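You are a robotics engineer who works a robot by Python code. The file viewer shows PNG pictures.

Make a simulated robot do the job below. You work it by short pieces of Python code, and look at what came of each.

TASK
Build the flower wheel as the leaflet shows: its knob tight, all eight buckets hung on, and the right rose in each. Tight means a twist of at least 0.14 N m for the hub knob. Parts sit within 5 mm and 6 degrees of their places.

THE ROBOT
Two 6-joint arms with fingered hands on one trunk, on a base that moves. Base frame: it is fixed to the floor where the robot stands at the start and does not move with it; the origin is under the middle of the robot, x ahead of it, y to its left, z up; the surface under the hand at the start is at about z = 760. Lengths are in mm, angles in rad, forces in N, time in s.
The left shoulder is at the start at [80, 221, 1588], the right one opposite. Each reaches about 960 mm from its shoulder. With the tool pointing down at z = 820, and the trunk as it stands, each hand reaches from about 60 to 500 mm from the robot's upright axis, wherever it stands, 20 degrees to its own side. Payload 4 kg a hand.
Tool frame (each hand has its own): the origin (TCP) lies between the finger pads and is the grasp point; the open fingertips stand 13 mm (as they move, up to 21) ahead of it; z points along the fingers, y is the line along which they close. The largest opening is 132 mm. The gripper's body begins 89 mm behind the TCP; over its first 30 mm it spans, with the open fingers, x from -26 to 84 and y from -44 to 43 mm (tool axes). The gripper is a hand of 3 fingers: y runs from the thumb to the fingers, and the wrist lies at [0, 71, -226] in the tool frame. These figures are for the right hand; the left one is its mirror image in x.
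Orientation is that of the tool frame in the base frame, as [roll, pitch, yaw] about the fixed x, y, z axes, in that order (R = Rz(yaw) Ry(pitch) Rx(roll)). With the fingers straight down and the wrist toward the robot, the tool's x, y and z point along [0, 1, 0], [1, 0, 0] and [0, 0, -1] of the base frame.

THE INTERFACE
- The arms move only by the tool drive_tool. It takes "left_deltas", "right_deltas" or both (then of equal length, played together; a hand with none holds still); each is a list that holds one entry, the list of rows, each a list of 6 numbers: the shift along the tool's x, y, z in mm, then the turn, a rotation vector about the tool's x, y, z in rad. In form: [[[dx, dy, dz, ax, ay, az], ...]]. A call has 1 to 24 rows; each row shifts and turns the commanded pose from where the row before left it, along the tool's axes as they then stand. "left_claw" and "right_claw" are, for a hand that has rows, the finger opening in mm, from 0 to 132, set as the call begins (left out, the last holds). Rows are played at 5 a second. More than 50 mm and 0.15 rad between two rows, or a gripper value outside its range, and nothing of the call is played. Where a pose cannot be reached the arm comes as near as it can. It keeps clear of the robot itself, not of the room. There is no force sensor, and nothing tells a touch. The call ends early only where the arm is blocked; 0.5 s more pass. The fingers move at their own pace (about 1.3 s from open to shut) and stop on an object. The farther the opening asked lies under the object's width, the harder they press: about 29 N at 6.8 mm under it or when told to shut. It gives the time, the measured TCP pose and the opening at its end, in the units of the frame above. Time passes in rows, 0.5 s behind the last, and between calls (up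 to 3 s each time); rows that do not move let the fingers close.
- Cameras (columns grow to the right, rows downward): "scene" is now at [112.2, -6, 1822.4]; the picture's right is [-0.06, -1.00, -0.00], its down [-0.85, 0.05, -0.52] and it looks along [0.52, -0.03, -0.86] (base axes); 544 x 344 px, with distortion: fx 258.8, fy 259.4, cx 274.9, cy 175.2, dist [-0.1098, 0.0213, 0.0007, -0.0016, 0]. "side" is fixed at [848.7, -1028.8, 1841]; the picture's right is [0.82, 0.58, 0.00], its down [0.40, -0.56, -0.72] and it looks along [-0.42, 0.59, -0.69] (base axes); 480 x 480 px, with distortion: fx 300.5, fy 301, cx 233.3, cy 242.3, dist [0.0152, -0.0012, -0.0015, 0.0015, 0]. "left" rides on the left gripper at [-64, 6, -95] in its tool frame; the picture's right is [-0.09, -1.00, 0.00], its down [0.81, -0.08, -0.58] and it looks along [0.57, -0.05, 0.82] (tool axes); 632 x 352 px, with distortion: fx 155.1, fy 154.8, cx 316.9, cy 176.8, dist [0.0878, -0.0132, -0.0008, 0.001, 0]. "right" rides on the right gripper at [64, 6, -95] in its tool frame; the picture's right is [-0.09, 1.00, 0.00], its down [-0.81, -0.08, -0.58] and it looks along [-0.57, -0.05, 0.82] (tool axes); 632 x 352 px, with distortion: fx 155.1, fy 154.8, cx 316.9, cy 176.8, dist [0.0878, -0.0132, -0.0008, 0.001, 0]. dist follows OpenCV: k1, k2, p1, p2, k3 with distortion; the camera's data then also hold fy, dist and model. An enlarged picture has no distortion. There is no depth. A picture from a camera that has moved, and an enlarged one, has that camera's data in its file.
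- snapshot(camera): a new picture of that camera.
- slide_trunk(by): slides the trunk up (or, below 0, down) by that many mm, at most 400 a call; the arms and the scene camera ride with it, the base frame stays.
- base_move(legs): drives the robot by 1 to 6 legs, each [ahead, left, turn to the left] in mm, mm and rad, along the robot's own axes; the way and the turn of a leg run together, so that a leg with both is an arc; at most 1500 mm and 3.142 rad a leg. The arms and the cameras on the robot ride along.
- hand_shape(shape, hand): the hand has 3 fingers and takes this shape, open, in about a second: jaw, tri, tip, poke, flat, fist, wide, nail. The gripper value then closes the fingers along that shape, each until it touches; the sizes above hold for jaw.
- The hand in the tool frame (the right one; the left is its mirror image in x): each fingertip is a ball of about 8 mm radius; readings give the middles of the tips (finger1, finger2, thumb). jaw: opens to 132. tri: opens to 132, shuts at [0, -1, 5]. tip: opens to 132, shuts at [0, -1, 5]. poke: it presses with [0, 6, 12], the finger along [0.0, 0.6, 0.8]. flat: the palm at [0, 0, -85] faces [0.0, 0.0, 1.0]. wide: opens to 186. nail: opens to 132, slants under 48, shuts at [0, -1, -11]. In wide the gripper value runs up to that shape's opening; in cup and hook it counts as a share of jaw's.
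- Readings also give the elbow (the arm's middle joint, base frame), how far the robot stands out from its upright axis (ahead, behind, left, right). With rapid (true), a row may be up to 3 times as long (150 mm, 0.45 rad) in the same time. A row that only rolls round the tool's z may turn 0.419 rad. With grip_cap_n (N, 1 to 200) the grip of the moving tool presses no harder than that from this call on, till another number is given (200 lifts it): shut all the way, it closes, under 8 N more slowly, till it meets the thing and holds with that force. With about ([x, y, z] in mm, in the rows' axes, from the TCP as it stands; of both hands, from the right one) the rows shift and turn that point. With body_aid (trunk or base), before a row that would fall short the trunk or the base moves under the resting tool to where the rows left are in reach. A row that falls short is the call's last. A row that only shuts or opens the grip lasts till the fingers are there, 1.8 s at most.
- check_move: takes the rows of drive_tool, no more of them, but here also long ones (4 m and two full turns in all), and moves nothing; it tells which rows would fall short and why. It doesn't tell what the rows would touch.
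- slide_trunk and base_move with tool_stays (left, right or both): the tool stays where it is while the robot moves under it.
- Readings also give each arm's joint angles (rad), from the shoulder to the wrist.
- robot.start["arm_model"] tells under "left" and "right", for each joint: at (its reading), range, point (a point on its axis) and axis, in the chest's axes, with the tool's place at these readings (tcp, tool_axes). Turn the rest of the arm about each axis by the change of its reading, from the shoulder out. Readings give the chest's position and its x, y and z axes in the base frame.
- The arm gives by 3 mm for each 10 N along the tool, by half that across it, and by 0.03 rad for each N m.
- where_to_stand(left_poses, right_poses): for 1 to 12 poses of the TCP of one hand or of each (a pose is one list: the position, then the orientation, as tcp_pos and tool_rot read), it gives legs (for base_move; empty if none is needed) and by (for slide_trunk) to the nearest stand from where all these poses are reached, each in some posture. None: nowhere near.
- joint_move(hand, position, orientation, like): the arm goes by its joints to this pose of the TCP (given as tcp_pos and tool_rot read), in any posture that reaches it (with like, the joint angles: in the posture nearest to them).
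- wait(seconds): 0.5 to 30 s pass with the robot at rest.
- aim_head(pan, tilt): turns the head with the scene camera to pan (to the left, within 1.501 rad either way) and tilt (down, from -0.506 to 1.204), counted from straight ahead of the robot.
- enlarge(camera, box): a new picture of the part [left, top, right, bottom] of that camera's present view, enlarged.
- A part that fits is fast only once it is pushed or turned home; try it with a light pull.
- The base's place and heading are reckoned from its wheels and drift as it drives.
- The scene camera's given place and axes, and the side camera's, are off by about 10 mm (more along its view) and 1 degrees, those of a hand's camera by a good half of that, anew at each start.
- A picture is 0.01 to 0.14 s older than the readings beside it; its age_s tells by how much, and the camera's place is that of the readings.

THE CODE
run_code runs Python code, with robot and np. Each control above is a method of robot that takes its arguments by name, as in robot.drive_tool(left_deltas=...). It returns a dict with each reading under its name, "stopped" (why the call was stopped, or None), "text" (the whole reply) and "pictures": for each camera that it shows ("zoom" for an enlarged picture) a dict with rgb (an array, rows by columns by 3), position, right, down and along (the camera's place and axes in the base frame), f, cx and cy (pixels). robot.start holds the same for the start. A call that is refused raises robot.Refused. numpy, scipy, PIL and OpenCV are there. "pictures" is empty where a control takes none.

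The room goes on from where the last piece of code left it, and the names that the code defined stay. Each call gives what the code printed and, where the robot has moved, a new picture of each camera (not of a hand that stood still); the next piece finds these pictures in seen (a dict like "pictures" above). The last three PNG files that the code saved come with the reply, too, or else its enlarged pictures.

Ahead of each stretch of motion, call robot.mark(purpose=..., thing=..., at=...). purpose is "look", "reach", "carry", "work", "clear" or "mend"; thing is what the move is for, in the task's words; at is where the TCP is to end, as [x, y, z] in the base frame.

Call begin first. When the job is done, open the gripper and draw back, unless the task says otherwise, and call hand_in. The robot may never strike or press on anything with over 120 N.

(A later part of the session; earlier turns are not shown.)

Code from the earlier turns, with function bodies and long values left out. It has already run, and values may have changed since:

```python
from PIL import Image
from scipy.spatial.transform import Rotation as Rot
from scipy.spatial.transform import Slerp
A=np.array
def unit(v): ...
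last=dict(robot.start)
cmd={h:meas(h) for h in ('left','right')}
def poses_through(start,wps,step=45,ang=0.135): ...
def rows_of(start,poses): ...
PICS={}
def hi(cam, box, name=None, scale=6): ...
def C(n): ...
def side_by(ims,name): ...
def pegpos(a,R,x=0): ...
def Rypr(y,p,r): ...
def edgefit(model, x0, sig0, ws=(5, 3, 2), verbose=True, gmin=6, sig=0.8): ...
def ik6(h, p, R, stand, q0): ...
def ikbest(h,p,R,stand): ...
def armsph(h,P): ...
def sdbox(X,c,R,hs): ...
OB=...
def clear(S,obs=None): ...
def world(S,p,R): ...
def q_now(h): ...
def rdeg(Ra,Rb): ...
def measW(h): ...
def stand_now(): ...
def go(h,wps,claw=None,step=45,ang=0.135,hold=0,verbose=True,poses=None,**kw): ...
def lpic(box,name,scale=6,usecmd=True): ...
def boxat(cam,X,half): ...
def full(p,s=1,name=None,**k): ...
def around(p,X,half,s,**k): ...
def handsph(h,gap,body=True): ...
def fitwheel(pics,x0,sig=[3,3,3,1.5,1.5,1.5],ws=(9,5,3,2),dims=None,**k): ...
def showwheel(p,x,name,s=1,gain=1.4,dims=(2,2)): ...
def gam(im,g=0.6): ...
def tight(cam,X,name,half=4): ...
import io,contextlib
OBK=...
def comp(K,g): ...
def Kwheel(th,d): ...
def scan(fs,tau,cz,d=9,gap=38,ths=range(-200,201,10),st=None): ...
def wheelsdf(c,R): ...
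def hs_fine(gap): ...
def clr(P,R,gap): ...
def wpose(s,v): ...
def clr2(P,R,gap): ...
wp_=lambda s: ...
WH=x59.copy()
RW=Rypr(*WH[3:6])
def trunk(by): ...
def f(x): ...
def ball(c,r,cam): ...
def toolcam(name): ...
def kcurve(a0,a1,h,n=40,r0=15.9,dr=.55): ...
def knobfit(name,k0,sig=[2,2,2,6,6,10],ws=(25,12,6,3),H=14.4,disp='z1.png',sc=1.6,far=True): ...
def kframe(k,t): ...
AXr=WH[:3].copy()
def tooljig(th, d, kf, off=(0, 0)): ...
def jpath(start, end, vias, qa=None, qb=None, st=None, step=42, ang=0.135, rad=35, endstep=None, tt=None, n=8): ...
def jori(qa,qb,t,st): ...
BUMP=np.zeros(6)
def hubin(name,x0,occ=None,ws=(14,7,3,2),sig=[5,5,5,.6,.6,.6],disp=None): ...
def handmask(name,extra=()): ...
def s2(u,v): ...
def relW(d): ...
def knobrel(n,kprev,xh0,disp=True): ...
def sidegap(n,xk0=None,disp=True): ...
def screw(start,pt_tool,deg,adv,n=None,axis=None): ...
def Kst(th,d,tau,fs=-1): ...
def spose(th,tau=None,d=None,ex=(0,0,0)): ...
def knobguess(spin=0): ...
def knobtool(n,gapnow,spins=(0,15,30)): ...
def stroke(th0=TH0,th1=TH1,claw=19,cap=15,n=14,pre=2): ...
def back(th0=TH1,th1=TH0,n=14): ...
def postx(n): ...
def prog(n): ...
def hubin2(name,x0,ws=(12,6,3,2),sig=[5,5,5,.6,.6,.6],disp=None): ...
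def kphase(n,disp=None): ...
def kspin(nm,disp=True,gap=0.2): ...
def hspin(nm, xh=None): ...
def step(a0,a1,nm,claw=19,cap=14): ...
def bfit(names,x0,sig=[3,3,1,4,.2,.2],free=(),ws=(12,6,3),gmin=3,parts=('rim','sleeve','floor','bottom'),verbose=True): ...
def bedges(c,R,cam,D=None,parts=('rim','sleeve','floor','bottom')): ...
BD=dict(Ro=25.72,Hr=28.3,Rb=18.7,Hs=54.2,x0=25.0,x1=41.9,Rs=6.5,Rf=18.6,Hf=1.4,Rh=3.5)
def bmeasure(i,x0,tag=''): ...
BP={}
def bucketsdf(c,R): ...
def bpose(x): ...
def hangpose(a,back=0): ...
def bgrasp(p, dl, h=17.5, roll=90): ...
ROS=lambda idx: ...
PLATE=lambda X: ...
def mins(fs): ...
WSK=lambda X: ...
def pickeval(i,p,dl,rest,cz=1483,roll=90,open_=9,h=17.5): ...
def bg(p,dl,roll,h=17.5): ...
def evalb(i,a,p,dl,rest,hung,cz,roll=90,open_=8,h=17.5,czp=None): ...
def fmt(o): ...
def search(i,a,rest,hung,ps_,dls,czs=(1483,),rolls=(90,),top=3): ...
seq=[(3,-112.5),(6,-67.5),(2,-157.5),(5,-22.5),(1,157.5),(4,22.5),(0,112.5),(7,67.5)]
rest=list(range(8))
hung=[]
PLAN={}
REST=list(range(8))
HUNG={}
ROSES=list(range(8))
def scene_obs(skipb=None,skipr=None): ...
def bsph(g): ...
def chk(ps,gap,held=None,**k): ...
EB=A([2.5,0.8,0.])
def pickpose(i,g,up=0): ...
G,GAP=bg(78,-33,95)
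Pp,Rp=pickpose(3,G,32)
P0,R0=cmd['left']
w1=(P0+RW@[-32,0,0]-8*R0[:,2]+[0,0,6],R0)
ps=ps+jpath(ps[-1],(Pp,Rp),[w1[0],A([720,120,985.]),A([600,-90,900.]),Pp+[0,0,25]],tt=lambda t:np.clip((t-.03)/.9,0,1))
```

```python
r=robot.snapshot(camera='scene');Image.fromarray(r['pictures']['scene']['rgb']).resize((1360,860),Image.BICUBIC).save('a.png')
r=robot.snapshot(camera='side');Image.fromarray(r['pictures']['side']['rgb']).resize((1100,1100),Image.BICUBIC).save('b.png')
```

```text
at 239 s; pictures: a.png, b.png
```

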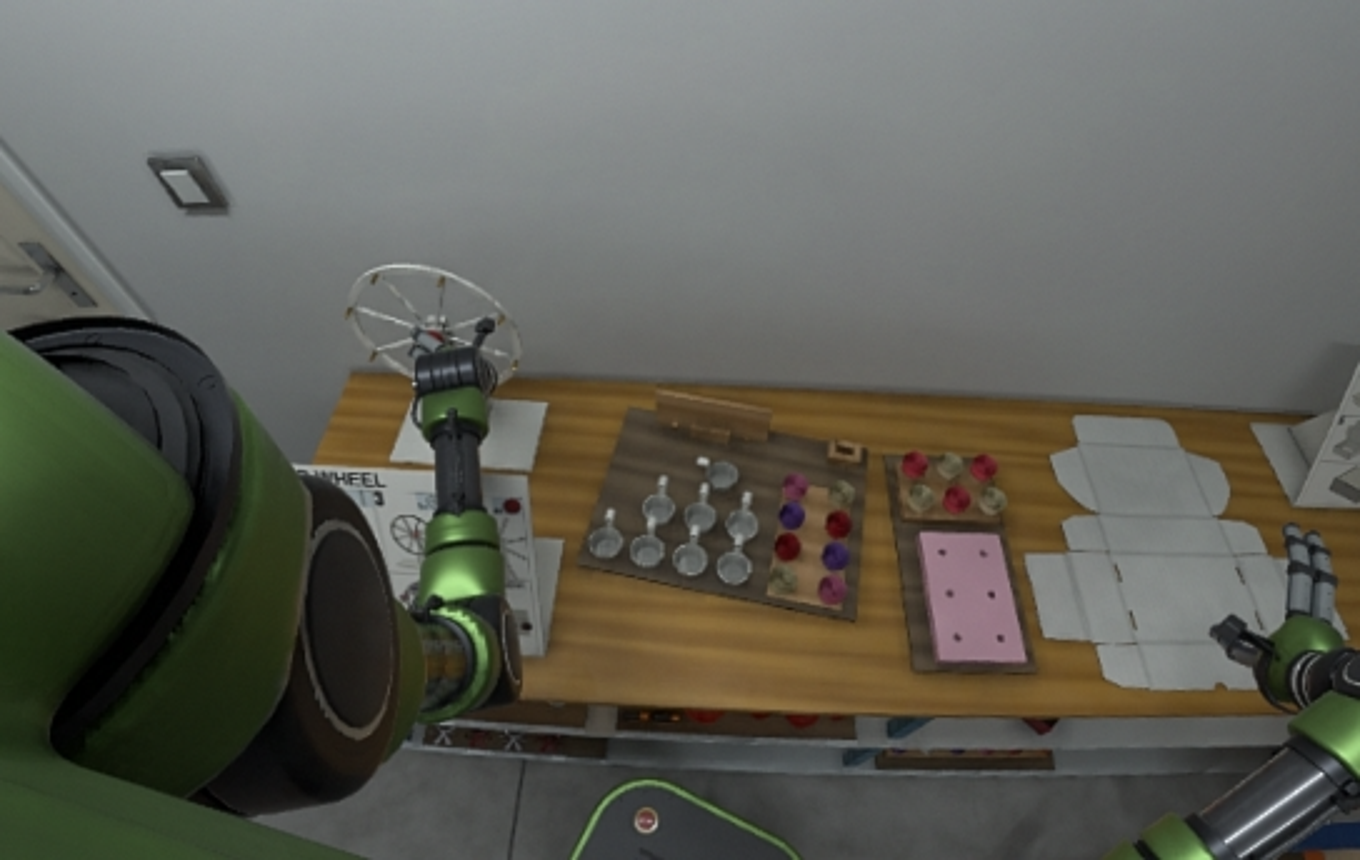

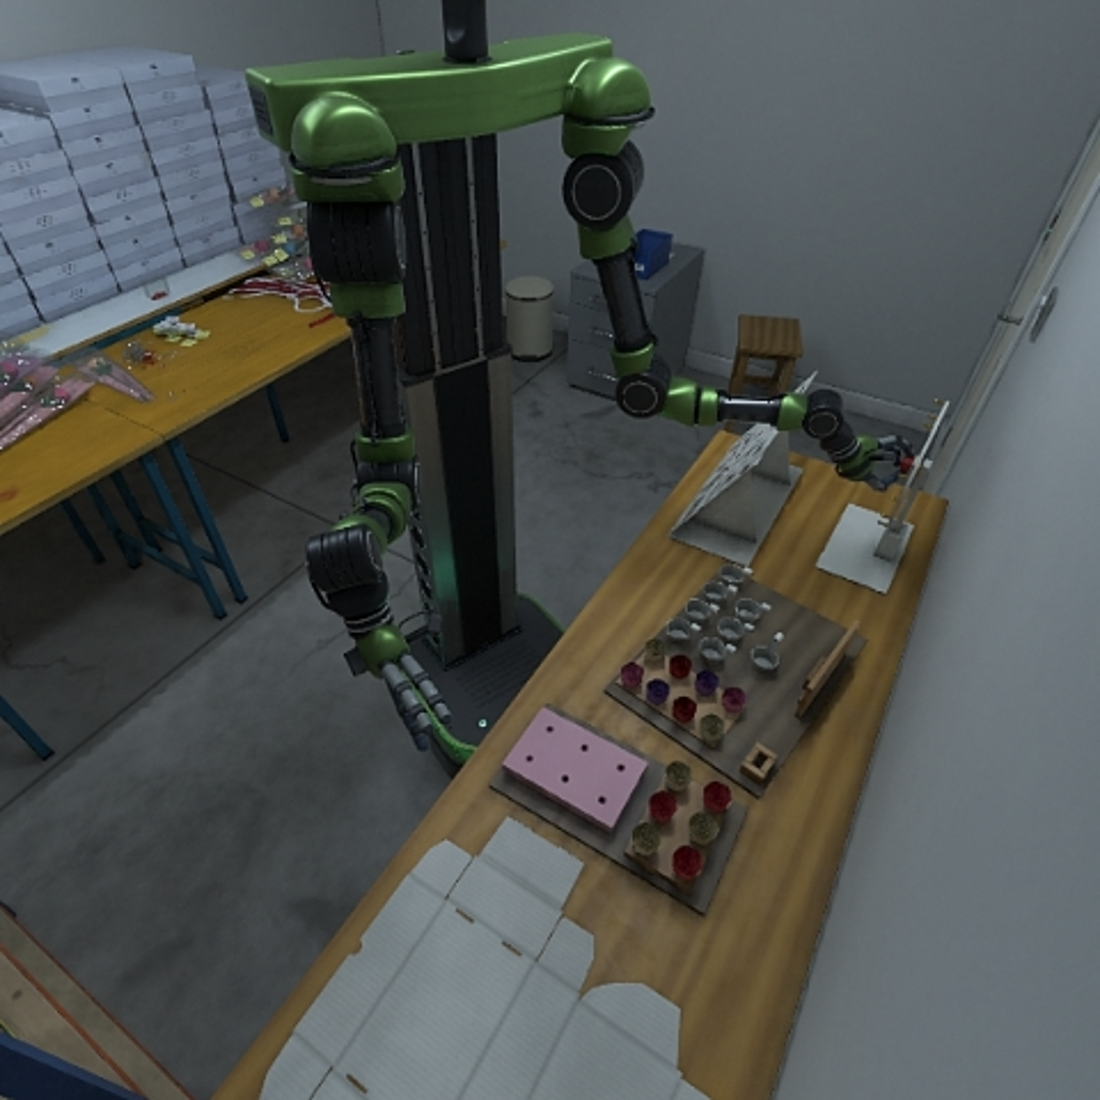

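```python
G,GAP=bg(78,-33,95);Pp,Rp=pickpose(3,G,32);print(GAP,Pp,Rp)
qb,e,_=ikbest('left',Pp,Rp,stand_now());print(qb,e)
P0,R0=cmd['left']
w1=(P0+RW@A([-22,-8,2.]),R0)
for vias in ([[745,200,1010],[730,60,1010],[620,-100,900]],[[745,120,1030],[620,-90,920]],[[735,200,1020],[700,30,1020],[600,-110,900]],[[740,150,1000],[700,0,980],[590,-120,880]]):
  for k in (1,1.5,2):
    ps=[cmd['left'],w1]+jpath(w1,(Pp,Rp),vias,qb=qb,tt=lambda t:t**k)
    print(vias,k,end=' ');chk(ps[1:],51,skipb=3)
```

```text
42.95560645983891 [ 556.93 -149.36  820.21] [[ 0.7  -0.69  0.16]
 [-0.68 -0.72 -0.13]
 [ 0.21 -0.02 -0.98]]
[-0.37 -0.03  1.5  -0.73 -1.31 -1.41] 0.0002945572429330496
[[745, 200, 1010], [730, 60, 1010], [620, -100, 900]] 1 n 27 e 0.0 ext 576 dq 0.10 q5 -1.35 | leaflet 27@8 wheel 12@0 board 36@26 buckets 12@25 roses 12@26 | held:  | q [-0.4 -0.   1.5 -0.7 -1.3 -1.4]
[[745, 200, 1010], [730, 60, 1010], [620, -100, 900]] 1.5 n 28 e 0.0 ext 576 dq 0.11 q5 -1.34 | wheel 12@0 board 36@27 buckets 10@25 roses 12@27 | held:  | q [-0.4 -0.   1.5 -0.7 -1.3 -1.4]
[[745, 200, 1010], [730, 60, 1010], [620, -100, 900]] 2 n 29 e 0.0 ext 576 dq 0.11 q5 -1.32 | wheel 12@0 board 36@28 buckets 9@25 roses 12@28 | held:  | q [-0.4 -0.   1.5 -0.7 -1.3 -1.4]
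[[745, 120, 1030], [620, -90, 920]] 1 n 27 e 0.0 ext 576 dq 0.11 q5 -1.38 | leaflet 29@13 wheel 12@0 board 36@26 buckets 13@25 roses 12@26 | held:  | q [-0.4 -0.   1.5 -0.7 -1.3 -1.4]
[[745, 120, 1030], [620, -90, 920]] 1.5 n 28 e 0.0 ext 576 dq 0.10 q5 -1.36 | wheel 12@0 board 36@27 buckets 11@25 roses 12@27 | held:  | q [-0.4 -0.   1.5 -0.7 -1.3 -1.4]
[[745, 120, 1030], [620, -90, 920]] 2 n 29 e 0.0 ext 576 dq 0.11 q5 -1.34 | wheel 12@0 board 36@28 buckets 10@25 roses 12@28 | held:  | q [-0.4 -0.   1.5 -0.7 -1.3 -1.4]
[[735, 200, 1020], [700, 30, 1020], [600, -110, 900]] 1 n 27 e 0.0 ext 576 dq 0.10 q5 -1.40 | leaflet 20@9 wheel 12@0 board 36@26 buckets 14@25 roses 12@26 | held:  | q [-0.4 -0.   1.5 -0.7 -1.3 -1.4]
[[735, 200, 1020], [700, 30, 1020], [600, -110, 900]] 1.5 n 28 e 0.0 ext 576 dq 0.11 q5 -1.37 | leaflet 36@6 wheel 12@0 board 36@27 buckets 13@25 roses 12@27 | held:  | q [-0.4 -0.   1.5 -0.7 -1.3 -1.4]
[[735, 200, 1020], [700, 30, 1020], [600, -110, 900]] 2 n 30 e 0.0 ext 576 dq 0.11 q5 -1.35 | wheel 12@0 board 36@29 buckets 12@27 roses 12@29 | held:  | q [-0.4 -0.   1.5 -0.7 -1.3 -1.4]
[[740, 150, 1000], [700, 0, 980], [590, -120, 880]] 1 n 27 e 0.0 ext 576 dq 0.10 q5 -1.36 | leaflet 17@9 wheel 12@0 board 36@26 buckets 14@25 roses 12@26 | held:  | q [-0.4 -0.   1.5 -0.7 -1.3 -1.4]
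[[740, 150, 1000], [700, 0, 980], [590, -120, 880]] 1.5 n 28 e 0.0 ext 576 dq 0.11 q5 -1.35 | leaflet 35@4 wheel 12@0 board 36@27 buckets 13@25 roses 12@27 | held:  | q [-0.4 -0.   1.5 -0.7 -1.3 -1.4]
[[740, 150, 1000], [700, 0, 980], [590, -120, 880]] 2 n 29 e 0.0 ext 576 dq 0.12 q5 -1.35 | wheel 12@0 board 36@28 buckets 12@26 roses 12@28 | held:  | q [-0.4 -0.   1.5 -0.7 -1.3 -1.4]
at 239 s; pictures: none, as the robot has not moved
```

```python
w0=(P0+RW@A([-14,-4,1.]),R0);w1=(P0+RW@A([-40,-25,6.]),R0)
ps2=jpath(w1,(Pp,Rp),[[742,120,1030],[620,-90,920]],qb=qb,tt=lambda t:t**1.4,step=46,ang=.146)
chk([cmd['left'],w0,w1],51);chk(ps2,51,skipb=3)
robot.mark(purpose='clear',thing='hub knob',at=[float(v) for v in w1[0]])
go('left',None,poses=[cmd['left'],w0,w1],claw=51)
robot.mark(purpose='reach',thing='bucket',at=[float(v) for v in Pp])
go('left',None,poses=ps2)
tight('scene',AXr+[-18,0,0],'kn_end');s,im=kspin('kn_end');im.save('a.png')
```

```text
n 3 e 0.0 ext 582 dq 0.12 q5 -0.99 | leaflet 38@1 wheel 4@0 post 19@0 | held:  | q [ 0.6  0.1  1.6 -0.  -1.   0.9]
n 25 e 0.0 ext 576 dq 0.23 q5 -1.36 | wheel 31@2 board 36@24 buckets 11@22 roses 12@24 | held:  | q [-0.4 -0.   1.5 -0.7 -1.3 -1.4]
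left cmd [738.4  314.43 993.82] err [2.81 0.37 2.28] rot err [-0.14  0.15 -0.03] gap 51.9 t 240.8 chest z 1483.4
left cmd [ 556.93 -149.36  820.21] err [ 2.79 -0.81 -0.41] rot err [-0.05 -0.14 -0.04] gap 51.8 t 247.7 chest z 1483.6
kn_end spin 5.1 centre [-0.3 -0.5] [(-0.36, 5), (-0.35, 5), (-0.34, 5), (-0.34, 5), (-0.34, 5)]
at 248 s; pictures: scene, left, side, a.png
```

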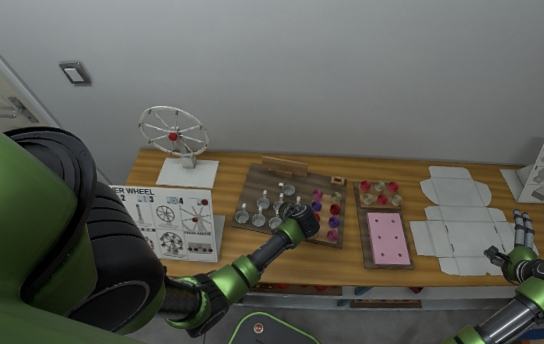

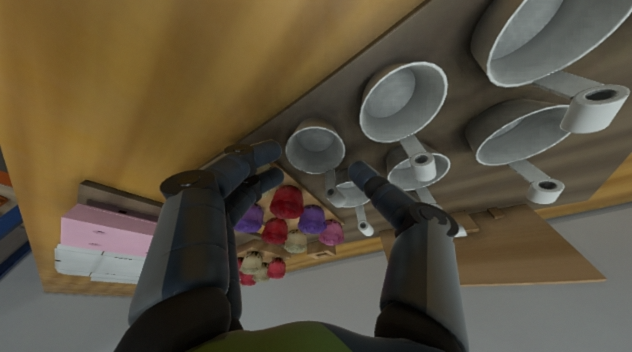

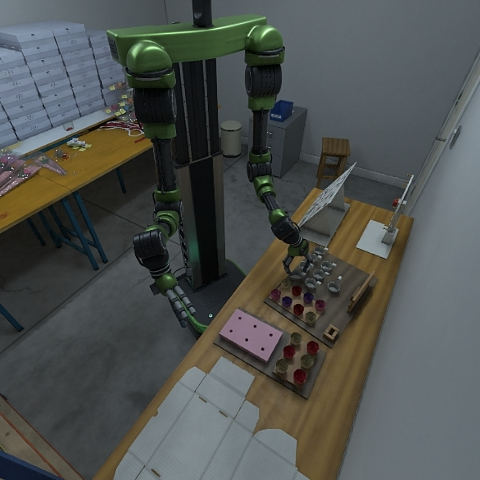

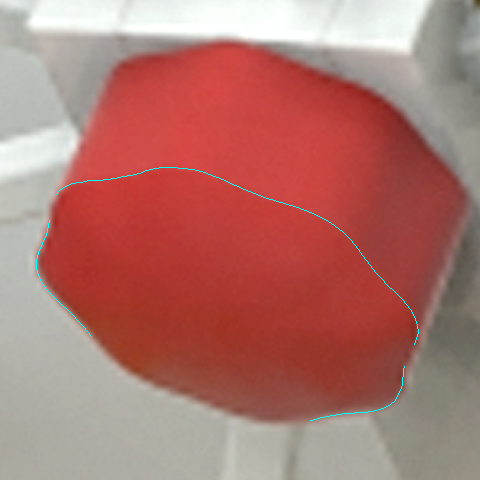

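```python
def hbox(X,m=12):
    b=boxat('left',A(X),0);return [b[0]-m,b[1]-m,b[2]+m,b[3]+m]
def bpts(c,R): return c+A([[26*np.cos(a),26*np.sin(a),z] for a in np.arange(8)*np.pi/4 for z in(0,28)]+[[25,0,61],[42,7,61],[42,-7,61],[42,0,47]])@R.T
p=lpic((270,100,380,215),'b3p');handmask('b3p')
x,L=bfit(['b3p'],BP[3],sig=[3,3,1,4,.2,.2])
gam(full(PICS['b3p'],1.4,gain=1.3,lines=[e for _,e in L]),.8).save('a.png')
print(toolcam('b3p')[0]-cmd['left'][0])
```

```text
[ 561.61 -151.12  768.42   -6.1    -0.2    -0.11] med 0.3 inl 120 / 146 sd [0.04 0.04 0.04 0.1  0.06 0.06]
[ 2.77 -0.74 -0.09]
at 248 s; pictures: a.png
```

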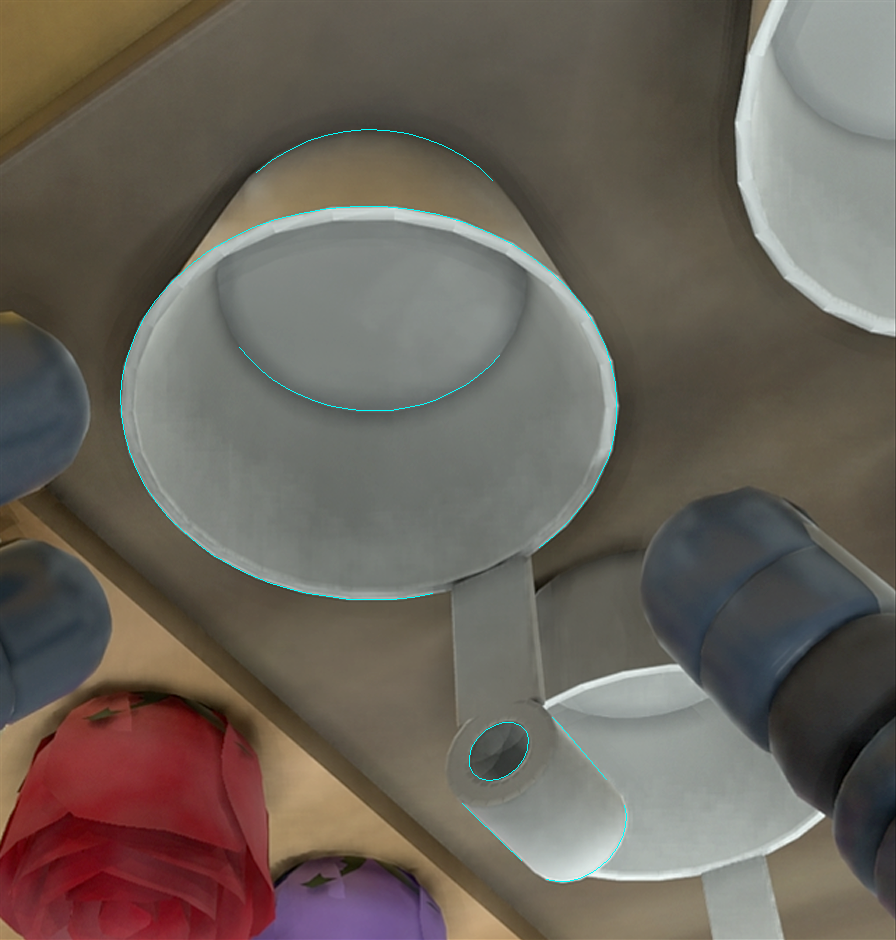

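```python
def pickplan(x,g,gap,name,op=51.8,i=None):
    err=toolcam(name)[0]-cmd['left'][0];x=A(x[:6]).copy();x[4:6]=0
    P,R=comp(bpose(x),g);d=unit(R[:,2]+[0,0,-1.]);H=handsph('left',op)
    own=bucketsdf(*bpose(x));oth=mins([bucketsdf(*bpose(BP[j])) for j in REST if j!=i])
    print('own/oth/ros',[(u,)+tuple(round(float(v),1) for v in clear(world(H,P-u*d,R),{'o':own,'t':oth,'r':ROS(ROSES)}).values()) for u in(24,18,12,6,0)])
    return [(P-16*d-err,R),(P-err,R)]
pp=pickplan(x,G,GAP,'b3p',i=3);print(pp[0][0],pp[1][0])
tight('scene',AXr,'wr_s',half=50) 
hi('scene',boxat('scene',A([AXr+RW@pegpos(a,145) for a in range(0,360,30)]),2),'wr_s');hi('side',boxat('side',A([AXr+RW@pegpos(a,145) for a in range(0,360,30)]),4),'wr_d')
xw=fitwheel(['wr_s','wr_d'],WH[:6],dims=(2,2));print(WH)
side_by([showwheel('wr_s',xw,None,1.5),showwheel('wr_d',xw,None,1.5)],'a.png')
Pg,Rg=pp[1];Ph,Rh_=comp(hangpose(-112.5,24),G);Ph=Ph-[3,2,0];print(Ph)
qh=ikbest('left',Ph,Rh_,stand_now())[0];print(qh)
up=(Pg+[-2,0,70],Rg)
for vias in ([[640,-60,880],[700,120,870],[712,340,850]],[[620,-80,870],[705,120,860],[715,360,838]],[[660,-20,880],[705,200,860],[718,370,835]]):
    ps=[(Pg+[-1,0,30],Rg),up]+jpath(up,(Ph,Rh_),vias,qb=qh,step=46,ang=.146);chk(ps,43,held=bsph(G),skipb=3)
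```

```text
own/oth/ros [(24, 4.4, 14.1, 10.3), (18, 1.3, 11.8, 8.9), (12, 1.0, 9.7, 7.8), (6, 2.0, 7.6, 7.2), (0, 3.5, 5.3, 6.7)]
[ 558.54 -148.81  805.3 ] [ 559.84 -149.87  789.38]
[807.6  342.2  991.42   1.91   0.08  -0.17] med 0.65 inl 355 / 864 sd [0.04 0.06 0.09 0.03 0.03 0.04]
[808.12 342.27 990.76   1.66  -0.01  -0.05]
[735.76 388.55 837.28]
[ 0.91  0.52  0.8  -0.17 -0.59 -2.58]
n 15 e 0.0 ext 690 dq 0.24 q5 -1.39 | leaflet 20@12 wheel 30@14 board 36@0 buckets 19@0 roses 14@0 | held: wheel 5@14 board 31@0 buckets 22@0 roses 29@0 | q [ 0.9  0.5  0.8 -0.2 -0.6 -2.6]
n 15 e 0.0 ext 690 dq 0.21 q5 -1.39 | leaflet 14@12 wheel 29@13 board 36@0 buckets 19@0 roses 14@0 | held: wheel 5@14 board 31@0 buckets 20@2 roses 29@0 | q [ 0.9  0.5  0.8 -0.2 -0.6 -2.6]
n 15 e 0.0 ext 690 dq 0.20 q5 -1.39 | leaflet 16@13 wheel 29@13 board 36@0 buckets 19@0 roses 14@0 | held: wheel 5@14 board 31@0 buckets 20@2 roses 29@0 | q [ 0.9  0.5  0.8 -0.2 -0.6 -2.6]
at 248 s; pictures: a.png
```

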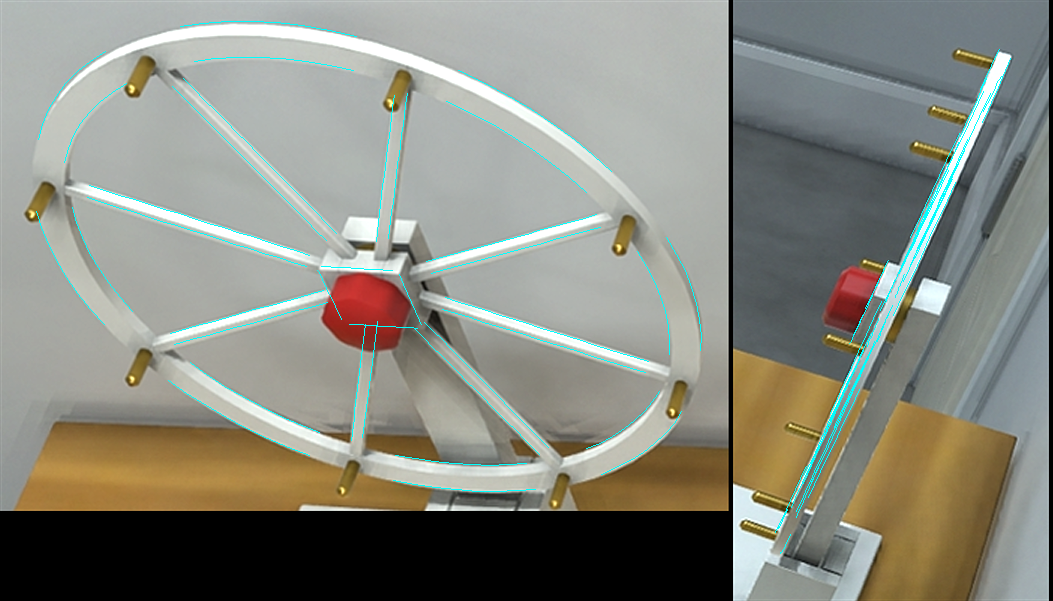

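```python
x3=x.copy()
pp=pickplan(x3,G,GAP,'b3p',op=55,i=3)
robot.mark(purpose='reach',thing='bucket',at=[float(v) for v in pp[1][0]])
mid=((cmd['left'][0]+pp[0][0])/2,pp[0][1])
go('left',None,poses=[mid,pp[0],pp[1]],claw=54.3)
p=lpic((255,95,400,290),'b3g');handmask('b3g')
x,L=bfit(['b3g'],x3,sig=[3,3,1,4,.2,.2])
gam(full(PICS['b3g'],.9,gain=1.3,lines=[e for _,e in L]),.8).save('a.png')
Pt,Rt=toolcam('b3g');Pi,Ri=comp(bpose(x),G);print('tool - ideal',Pt-Pi,rdeg(Rt,Ri))
```

```text
own/oth/ros [(24, 5.5, 13.3, 9.5), (18, 2.7, 11.2, 8.3), (12, 2.4, 9.1, 7.2), (6, 3.5, 6.9, 6.7), (0, 5.0, 4.7, 6.2)]
left cmd [ 559.84 -149.87  789.38] err [ 4.18 -0.02  1.92] rot err [ 0.03 -0.22  0.3 ] gap 54.0 t 248.8 chest z 1483.6
[ 561.72 -151.4   768.77   -6.06   -0.29   -0.05] med 0.35 inl 99 / 146 sd [0.05 0.04 0.04 0.09 0.05 0.05]
tool - ideal [0.62 0.88 1.  ] [0.11 0.04 0.28]
at 249 s; pictures: scene, left, side, a.png
```

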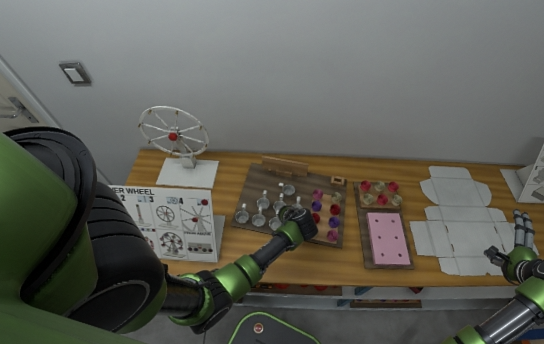

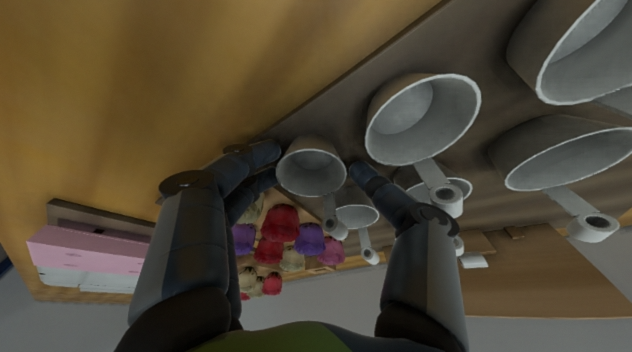

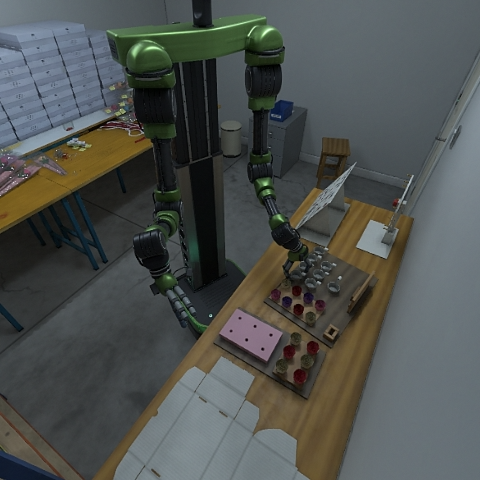

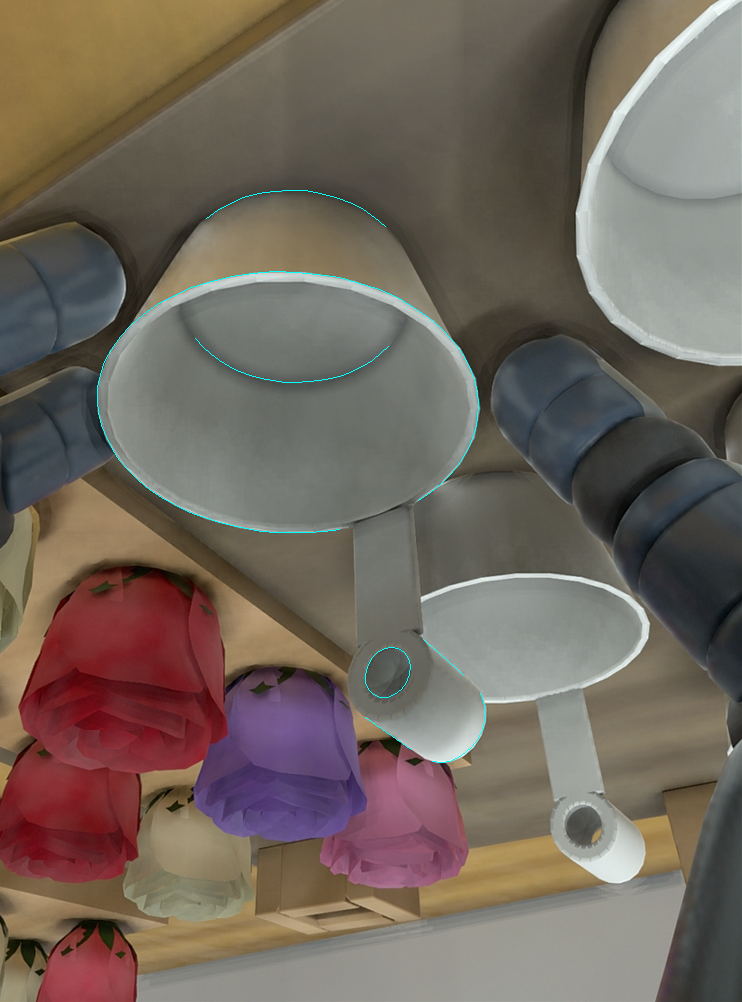

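```python
robot.mark(purpose='reach',thing='bucket',at=[float(v) for v in cmd['left'][0]])
go('left',None,poses=[cmd['left']],claw=30,grip_cap_n=8)
def inhand(name,x0,box=(255,95,400,290),sig=[3,3,2,4,3,3],disp='a.png',s=.9,ws=(12,6,3)):
    p=lpic(box,name);handmask(name)
    x,L=bfit([name],x0,sig=sig,ws=ws)
    if disp: gam(full(PICS[name],s,gain=1.3,lines=[e for _,e in L]),.8).save(disp)
    Pt,Rt=toolcam(name);c,R=bpose(x);g=(R.T@(Pt-c),R.T@Rt)
    return x,g
x,g3=inhand('b3c',x);print(g3[0],G[0],rdeg(g3[1],G[1]),last['left_fingertips'])
```

```text
left cmd [ 559.84 -149.87  789.38] err [3.88 0.08 1.82] rot err [ 0.03 -0.22  0.3 ] gap 40.0 t 250.3 chest z 1483.6
[ 563.41 -150.59  769.21   -6.87   -1.17   -0.05] med 0.44 inl 89 / 146 sd [0.06 0.04 0.04 0.11 0.06 0.06]
[-0.01  0.61 21.41] [ 0.94  0.62 20.86] [0.1  0.93 1.08] [[-11.4, 27.4, 5.3], [12.2, 28.9, 5.2], [-0.5, -27.5, 4.4]]
at 250 s; pictures: scene, left, side, a.png
```

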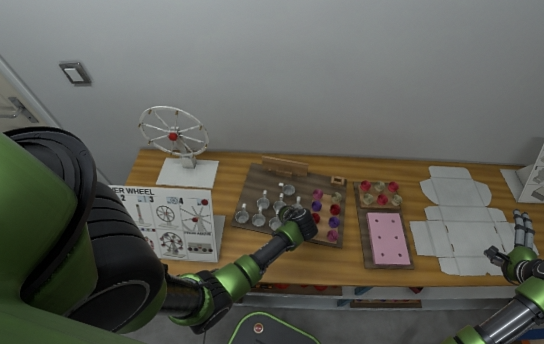

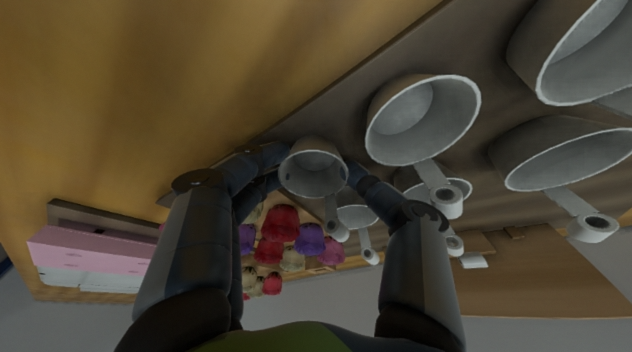

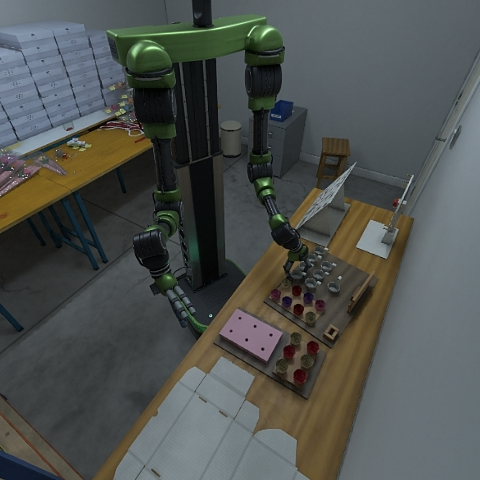

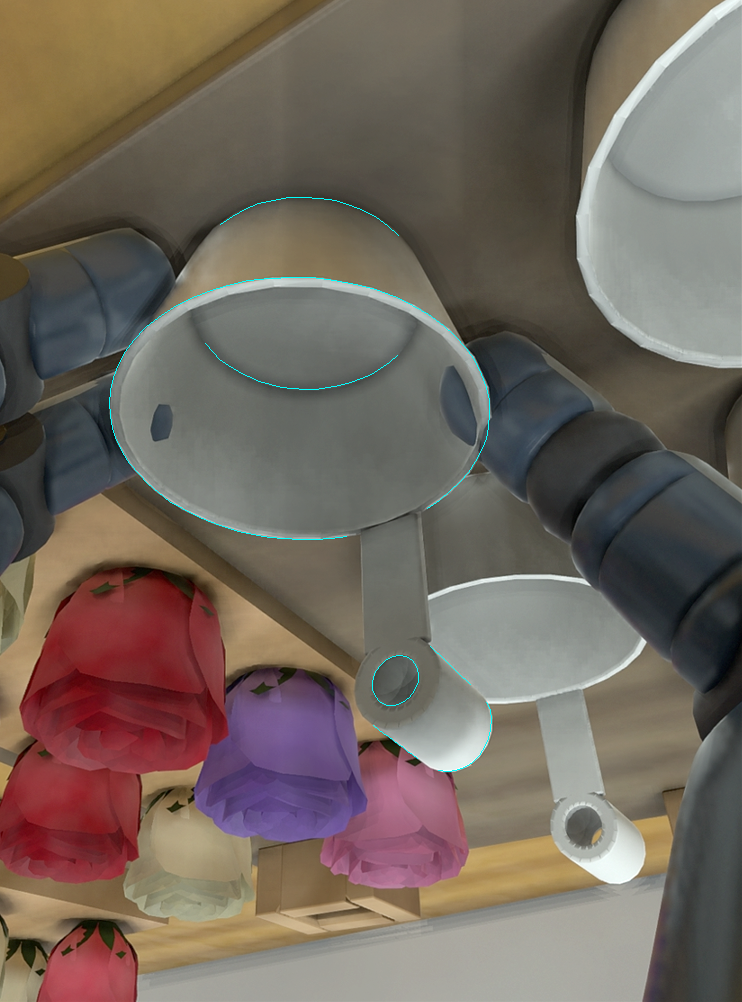

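```python
import time
def qchk(*a,**k):
    with contextlib.redirect_stdout(io.StringIO()): return chk(*a,**k)
def carryplan(start,end,g,gap,i,cands,ks=(1,),lift=60,show=4,skipr=None,held=None,lead=None):
    qh=ikbest('left',*end,stand_now())[0];res=[];held=bsph(g) if held is None else held
    up=(start[0]+[0,0,lift],start[1]);qa=ik6('left',*up,stand_now(),q_now('left'))[0]
    for v in cands:
        for k in ks:
            ps=[(start[0]+[0,0,8],start[1]),(start[0]+[0,0,30],start[1])]+jpath((start[0]+[0,0,30],start[1]),end,[up[0]]+[A(u,float) for u in v],qa=qa,qb=qh,step=44,ang=.14,tt=lambda t:np.clip((t-.04)/.92,0,1)**k)
            # slow last row
            ps=ps[:-1]+[(ps[-1][0]*.75+ps[-2][0]*.25,Slerp([0,1],Rot.from_matrix([ps[-2][1],ps[-1][1]]))(.75).as_matrix()),ps[-1]]
            w,m,mh=qchk(ps[2:-2],gap,held=held,skipb=i,skipr=skipr)
            s=min([vv[0]/(1.5 if kk=='leaflet' else 1) for kk,vv in m.items()]+[vv[0] for vv in mh.values()])-100*(w>.5)
            res.append((s,v,k,ps))
    res.sort(key=lambda t:-t[0])
    for s,v,k,ps in res[:show]: print('%.0f'%s,A(v).round().tolist(),k,end=' ');chk(ps,gap,held=held,skipb=i,skipr=skipr)
    return res[0][3]
t0=time.time()
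EH=A([3,2.5,0.5])
Ph,Rh_=comp(hangpose(-112.5,24),g3);Ph=Ph-EH;print(Ph);chk([(Ph,Rh_)],40,held=bsph(g3))
c=[[[640,-50,880],[x1,150,z1],[x2,y2,z2]] for x1,z1 in((715,880),(735,890),(725,860)) for x2,y2,z2 in((722,350,850),(718,360,865),(728,330,860))]
ps=carryplan(cmd['left'],(Ph,Rh_),g3,40,3,c,ks=(1,1.3,.8));print(time.time()-t0)
```

```text
[734.81 388.02 837.32]
n 1 e 0.0 ext 691 dq 1.26 q5 -0.61 | leaflet 29@0 wheel 31@0 | held: wheel 6@0 | q [ 0.9  0.5  0.8 -0.2 -0.6 -2.5]
14 [[640, -50, 880], [715, 150, 880], [722, 350, 850]] 1 n 18 e 0.0 ext 691 dq 0.16 q5 -1.34 | leaflet 26@15 wheel 26@15 board 14@0 buckets 9@0 roses 10@0 | held: wheel 6@17 board 8@0 buckets 14@3 roses 29@1 | q [ 0.9  0.5  0.8 -0.2 -0.6 -2.5]
14 [[640, -50, 880], [715, 150, 880], [722, 350, 850]] 1.3 n 18 e 0.0 ext 691 dq 0.15 q5 -1.34 | leaflet 27@15 wheel 25@15 board 14@0 buckets 9@0 roses 10@0 | held: wheel 6@17 board 8@0 buckets 14@3 roses 29@1 | q [ 0.9  0.5  0.8 -0.2 -0.6 -2.5]
14 [[640, -50, 880], [715, 150, 880], [722, 350, 850]] 0.8 n 18 e 0.0 ext 691 dq 0.16 q5 -1.35 | leaflet 26@15 wheel 26@15 board 14@0 buckets 9@0 roses 10@0 | held: wheel 6@17 board 8@0 buckets 14@3 roses 29@1 | q [ 0.9  0.5  0.8 -0.2 -0.6 -2.5]
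14 [[640, -50, 880], [715, 150, 880], [718, 360, 865]] 1 n 18 e 0.0 ext 691 dq 0.19 q5 -1.34 | leaflet 29@16 wheel 29@16 board 14@0 buckets 9@0 roses 10@0 | held: wheel 6@17 board 8@0 buckets 14@3 roses 29@1 | q [ 0.9  0.5  0.8 -0.2 -0.6 -2.5]
7.382643461227417
at 250 s; pictures: none, as the robot has not moved
```

```python
ps=carryplan(cmd['left'],(Ph,Rh_),g3,40,3,[[[640,-50,895],[715,150,885],[718,360,863]]],lift=72)
robot.mark(purpose='carry',thing='bucket',at=[float(v) for v in Ph])
go('left',None,poses=ps);REST.remove(3)
```

```text
21 [[640, -50, 895], [715, 150, 885], [718, 360, 863]] 1 n 18 e 0.0 ext 691 dq 0.19 q5 -1.37 | leaflet 29@16 wheel 29@16 board 14@0 buckets 9@0 roses 10@0 | held: wheel 6@17 board 8@0 buckets 14@0 roses 29@1 | q [ 0.9  0.5  0.8 -0.2 -0.6 -2.5]
left cmd [734.81 388.02 837.32] err [ 1.37 -1.28  0.68] rot err [0.08 0.14 0.13] gap 39.5 t 255.2 chest z 1483.8
at 255 s; pictures: scene, left, side
```

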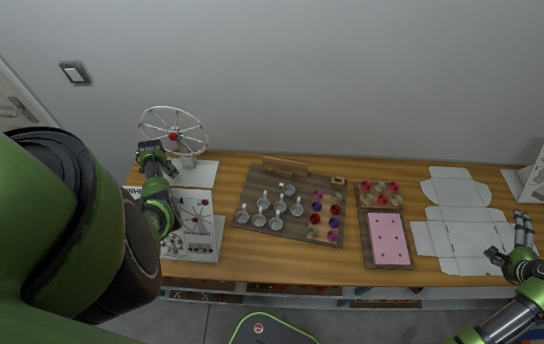

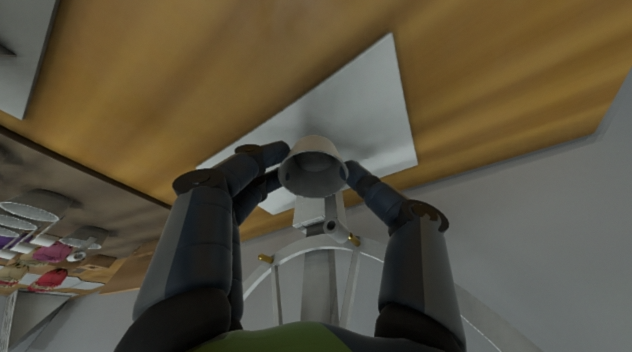

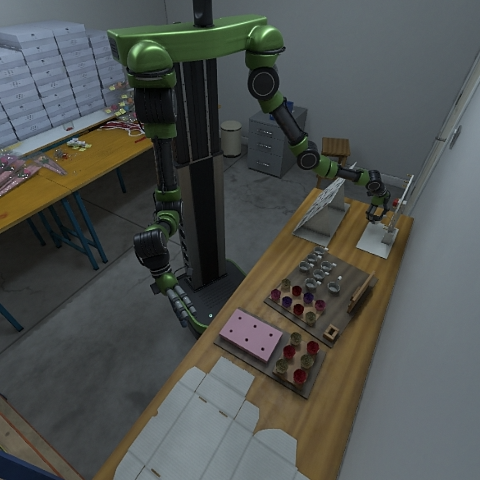

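```python
p=lpic((225,120,405,330),'b3h');handmask('b3h')
def xof(c,R):
    y=np.degrees(np.arctan2(R[1,0],R[0,0]));pt=np.degrees(-np.arcsin(R[2,0]));r=np.degrees(np.arctan2(R[2,1],R[2,2]));return A([*c,y,pt,r])
def heldx(name,g):
    Pt,Rt=toolcam(name);R=Rt@g[1].T;return xof(Pt-R@g[0],R)
x0=heldx('b3h',g3);print(x0,np.abs(Rypr(*x0[3:])-toolcam('b3h')[1]@g3[1].T).max())
xb,L=bfit(['b3h'],x0,sig=[2,2,2,2,2,2],ws=(8,4,2))
def pegl(a,W=None):
    W=WH if W is None else W;c,R=A(W[:3]),Rypr(*W[3:6]);t=np.linspace(0,6.283,25)
    return [c+(pegpos(a,130,xx)+np.c_[0*t,3*np.cos(t),3*np.sin(t)])@R.T for xx in(-3,-18)]+[c+A([pegpos(a,130,-3),pegpos(a,130,-21)])@R.T]
def riml(W=None):
    W=WH if W is None else W;c,R=A(W[:3]),Rypr(*W[3:6]);return [c+A([pegpos(a,r,xx) for a in np.linspace(-180,180,181)])@R.T for r in(124,136) for xx in(-3,)]
def vis(name,E):
    c=C(name);return [e[(e-c['position'])@c['along']>15] for e in E if ((e-c['position'])@c['along']>15).sum()>1]
gam(full(PICS['b3h'],.9,gain=1.5,lines=vis('b3h',[e for _,e in L]+pegl(-112.5)+pegl(-67.5)+riml())),.8).save('a.png')
X=AXr+RW@pegpos(-112.5,130,-22);tight('side',X,'b3hd');tight('scene',X,'b3hs')
c,R=bpose(xb)
side_by([gam(around(n,X,110,2.5,gain=1.4,lines=pegl(-112.5)+bedges(c,R,C(n)['position'])),.8) for n in('b3hd','b3hs')],'b.png')
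```

```text
[736.8  386.36 816.83   1.82   0.04  -0.03] 4.440892098500626e-16
[736.92 386.32 817.2    1.54  -0.67  -0.3 ] med 0.47 inl 80 / 146 sd [0.05 0.04 0.04 0.13 0.06 0.07]
(np.float64(131.0), np.float64(127.0), np.float64(351.0), np.float64(347.0))
(np.float64(165.0), np.float64(56.0), np.float64(385.0), np.float64(276.0))
at 255 s; pictures: a.png, b.png
```

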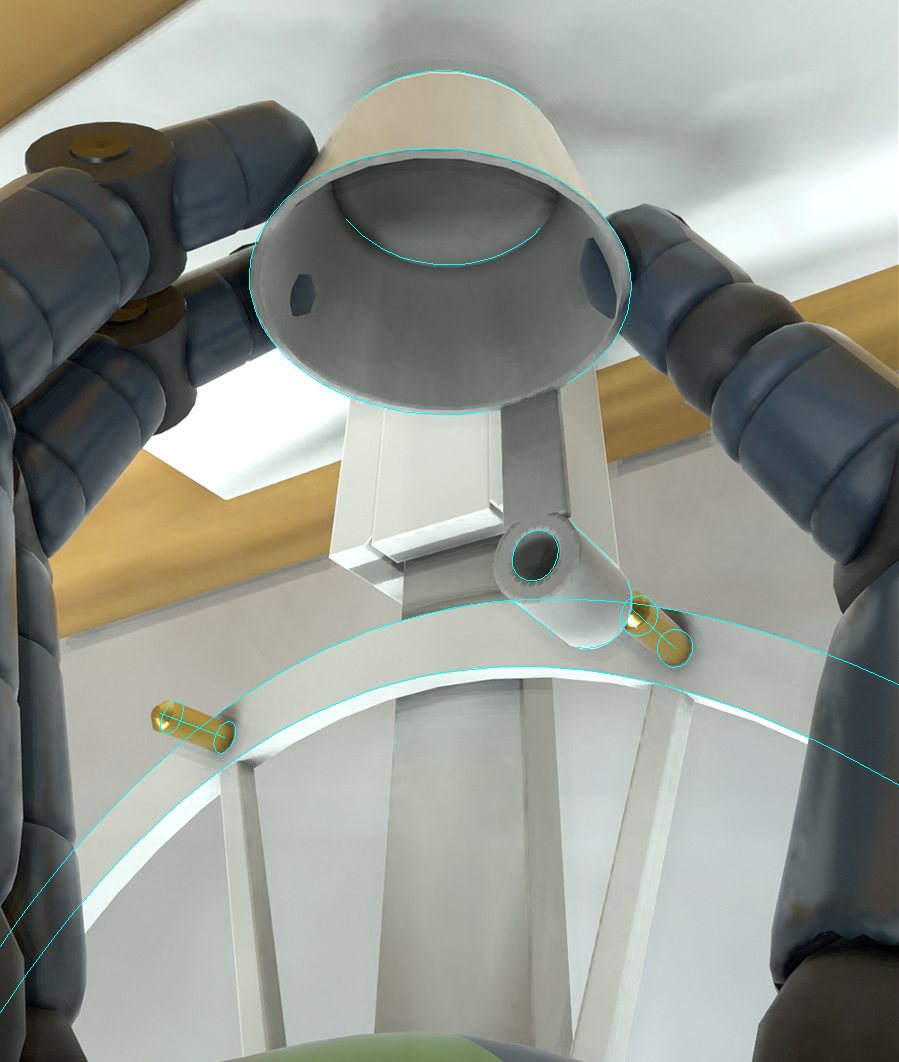

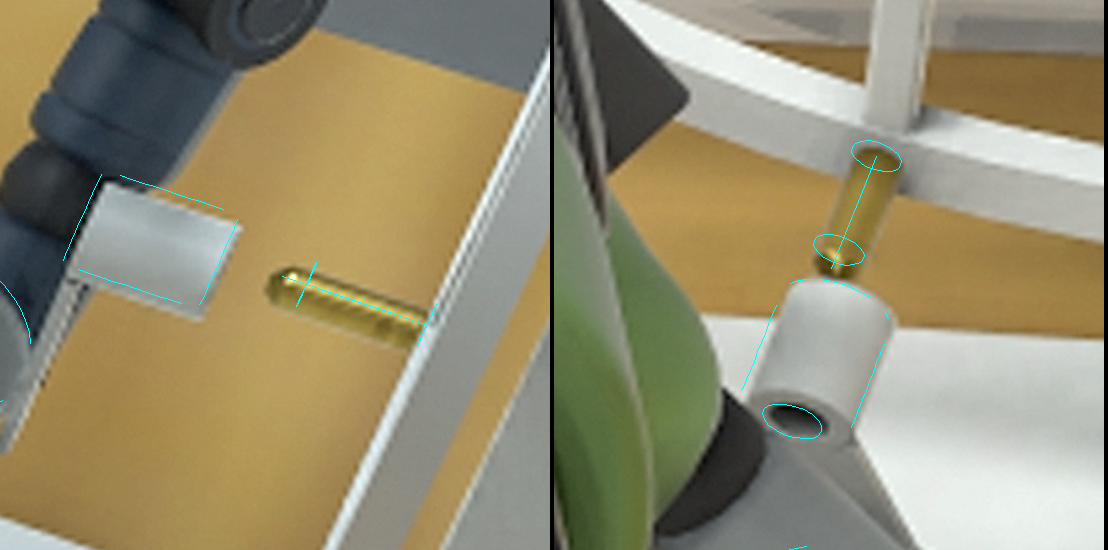

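```python
def quietly(f,*a,**k):
    s=io.StringIO()
    with contextlib.redirect_stdout(s): r=f(*a,**k)
    return r,s.getvalue()
def cylfit(name,c,u,r,s0,s1,ws,slope=False,n=14,gmin=2.,sides=(1,-1)):
    # offset (across the line of sight) of a cylinder with axis c+s*u
    o=C(name)['position'];v=o-c;v=v-(v@u)*u;d=np.linalg.norm(v);v/=d;nn=np.cross(u,v);k=r/d
    def m(x): return [(name,A([c+s*u+nn*(x[0]+x[1]*s+sg*(r+x[2])*np.sqrt(1-k*k))+v*r*k for s in np.linspace(s0,s1,n)])) for sg in sides]
    x,t=quietly(edgefit,m,[0,0,0],[3,.03 if slope else .002,.25 if len(sides)>1 else .01],ws=ws,gmin=gmin,sig=1.)
    inl=t.split('inl')[1].split('sd')[0].replace(' ','');return x,nn,d,inl,[e for _,e in m(x)]
def relfit(a,names,xb,pr=(6,18),disp='b.png',use=None,W=None):
    W=WH if W is None else W;Rw=Rypr(*W[3:6]);c,R=bpose(xb);S=c+R@[BD['x1'],0,BD['Hs']];Pg=A(W[:3])+Rw@pegpos(a,130,0);d0=Rw.T@(S-Pg)
    M=[[1/1.2,0],[0,1/1.2]];b=[0,0];ims=[]
    for j,nm in enumerate(names):
        px=C(nm)['f']/np.linalg.norm(C(nm)['position']-S);ws=(max(3,int(1.8*px)),max(2,int(.8*px)),2)
        xp,n1,d1,i1,L1=cylfit(nm,Pg,-Rw[:,0],3.,*pr,ws);xs,n2,d2,i2,L2=cylfit(nm,S,-R[:,0],6.5,1.5,14,ws)
        n=(Rw.T@n1)[1:];e=xs[0]-xp[0];sg=.2 if PICS[nm]['cam']=='left' else .35
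        print(nm,'n',n.round(2),'peg %.2f (dr %.2f %s) sleeve %.2f (dr %.2f %s) -> rel along n %.2f'%(xp[0],xp[2],i1,xs[0],xs[2],i2,e+n@d0[1:]))
        if use is None or use[j]: M.append(n/sg);b.append(e/sg)
        with contextlib.redirect_stdout(io.StringIO()): ims.append(gam(around(nm,(S+Pg)/2-Rw[:,0]*6,int(26*px),190/int(26*px),gain=1.5,lines=L1+L2),.8))
    dd=np.linalg.lstsq(A(M),A(b),rcond=None)[0];print('model',d0.round(2),'corr',dd.round(2),'res',(A(M)@dd-b).round(1),'=> sleeve-peg',(d0+[0,*dd]).round(2),'tilt',rdeg(R,Rw))
    if disp: side_by(ims,disp)
    return d0+[0,*dd]
d=relfit(-112.5,['b3h','b3hd','b3hs'],xb)
```

```text
b3h n [ 0.77 -0.64] peg 0.10 (dr -0.11 18/28) sleeve -0.08 (dr -0.13 28/28) -> rel along n -3.58
b3hd n [0.56 0.83] peg -0.81 (dr -0.26 28/28) sleeve -1.35 (dr 0.13 28/28) -> rel along n -1.37
b3hs n [0.87 0.5 ] peg -0.42 (dr -0.36 27/28) sleeve -0.56 (dr -0.14 28/28) -> rel along n -2.41
model [-28.66  -3.36   1.27] corr [-0.32 -0.16] res [-0.3 -0.1  0.2  0.6 -0.6] => sleeve-peg [-28.66  -3.68   1.12] tilt [-0.24 -0.67 -0.12]
at 255 s; pictures: b.png
```

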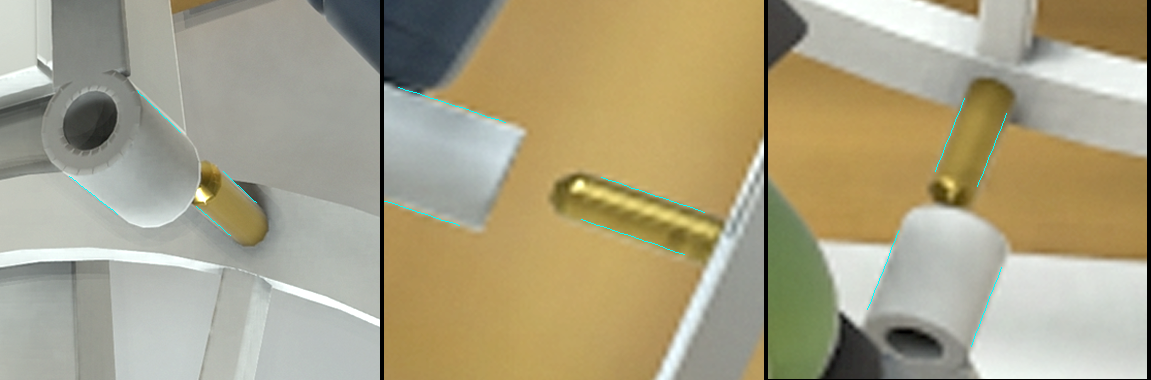

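```python
cy,cz=3.3,-1.2
ps=[relW([1.5,cy,cz]),relW([4,cy,cz]),relW([9,cy,cz]),relW([14,cy,cz])]
robot.mark(purpose='carry',thing='bucket',at=[float(v) for v in ps[-1][0]])
go('left',None,poses=ps)
def look(a,tag,g,box=(225,120,405,330),pr=(4,10),hand=True):
    X=AXr+RW@pegpos(a,130,-20)
    lpic(box,tag);handmask(tag);tight('side',X,tag+'d');tight('scene',X,tag+'s')
    x0=heldx(tag,g);xb,L=bfit([tag],x0,sig=[2,2,2,2,2,2],ws=(10,5,2))
    Pt,Rt=toolcam(tag);c,R=bpose(xb);g2=(R.T@(Pt-c),R.T@Rt);print('in hand shift',(g2[0]-g[0]).round(2),rdeg(g2[1],g[1]))
    if hand: gam(full(PICS[tag],.8,gain=1.5,lines=vis(tag,[e for _,e in L]+pegl(a)+riml())),.8).save('a.png')
    return xb,g2
Pt,Rt=toolcam('b3h');c,R=bpose(xb);g3=(R.T@(Pt-c),R.T@Rt)
xb,g3b=look(-112.5,'b3i',g3);d=relfit(-112.5,['b3i','b3id','b3is'],xb,pr=(5,11))
```

```text
left cmd [748.71 391.72 836.12] err [2.6  0.43 1.18] rot err [-0.01  0.2   0.11] gap 39.3 t 256.5 chest z 1483.8
[750.9  390.32 815.78   1.21  -0.8   -0.59] med 0.46 inl 67 / 146 sd [0.05 0.04 0.05 0.21 0.07 0.1 ]
in hand shift [0.17 0.36 0.03] [0.25 0.26 0.35]
b3i n [ 0.73 -0.68] peg -0.79 (dr 1.12 10/28) sleeve -0.20 (dr -0.02 28/28) -> rel along n 0.82
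b3id n [0.56 0.83] peg -0.32 (dr -0.89 28/28) sleeve 0.41 (dr 0.17 26/28) -> rel along n 0.83
b3is n [0.87 0.5 ] peg 0.67 (dr -0.36 27/28) sleeve 0.98 (dr 0.07 27/28) -> rel along n 0.51
model [-14.69   0.27  -0.06] corr [ 0.71 -0.01] res [ 0.6 -0.  -0.3 -1.   0.9] => sleeve-peg [-14.69   0.98  -0.06] tilt [-0.53 -0.8  -0.46]
at 257 s; pictures: scene, left, side, a.png, b.png
```

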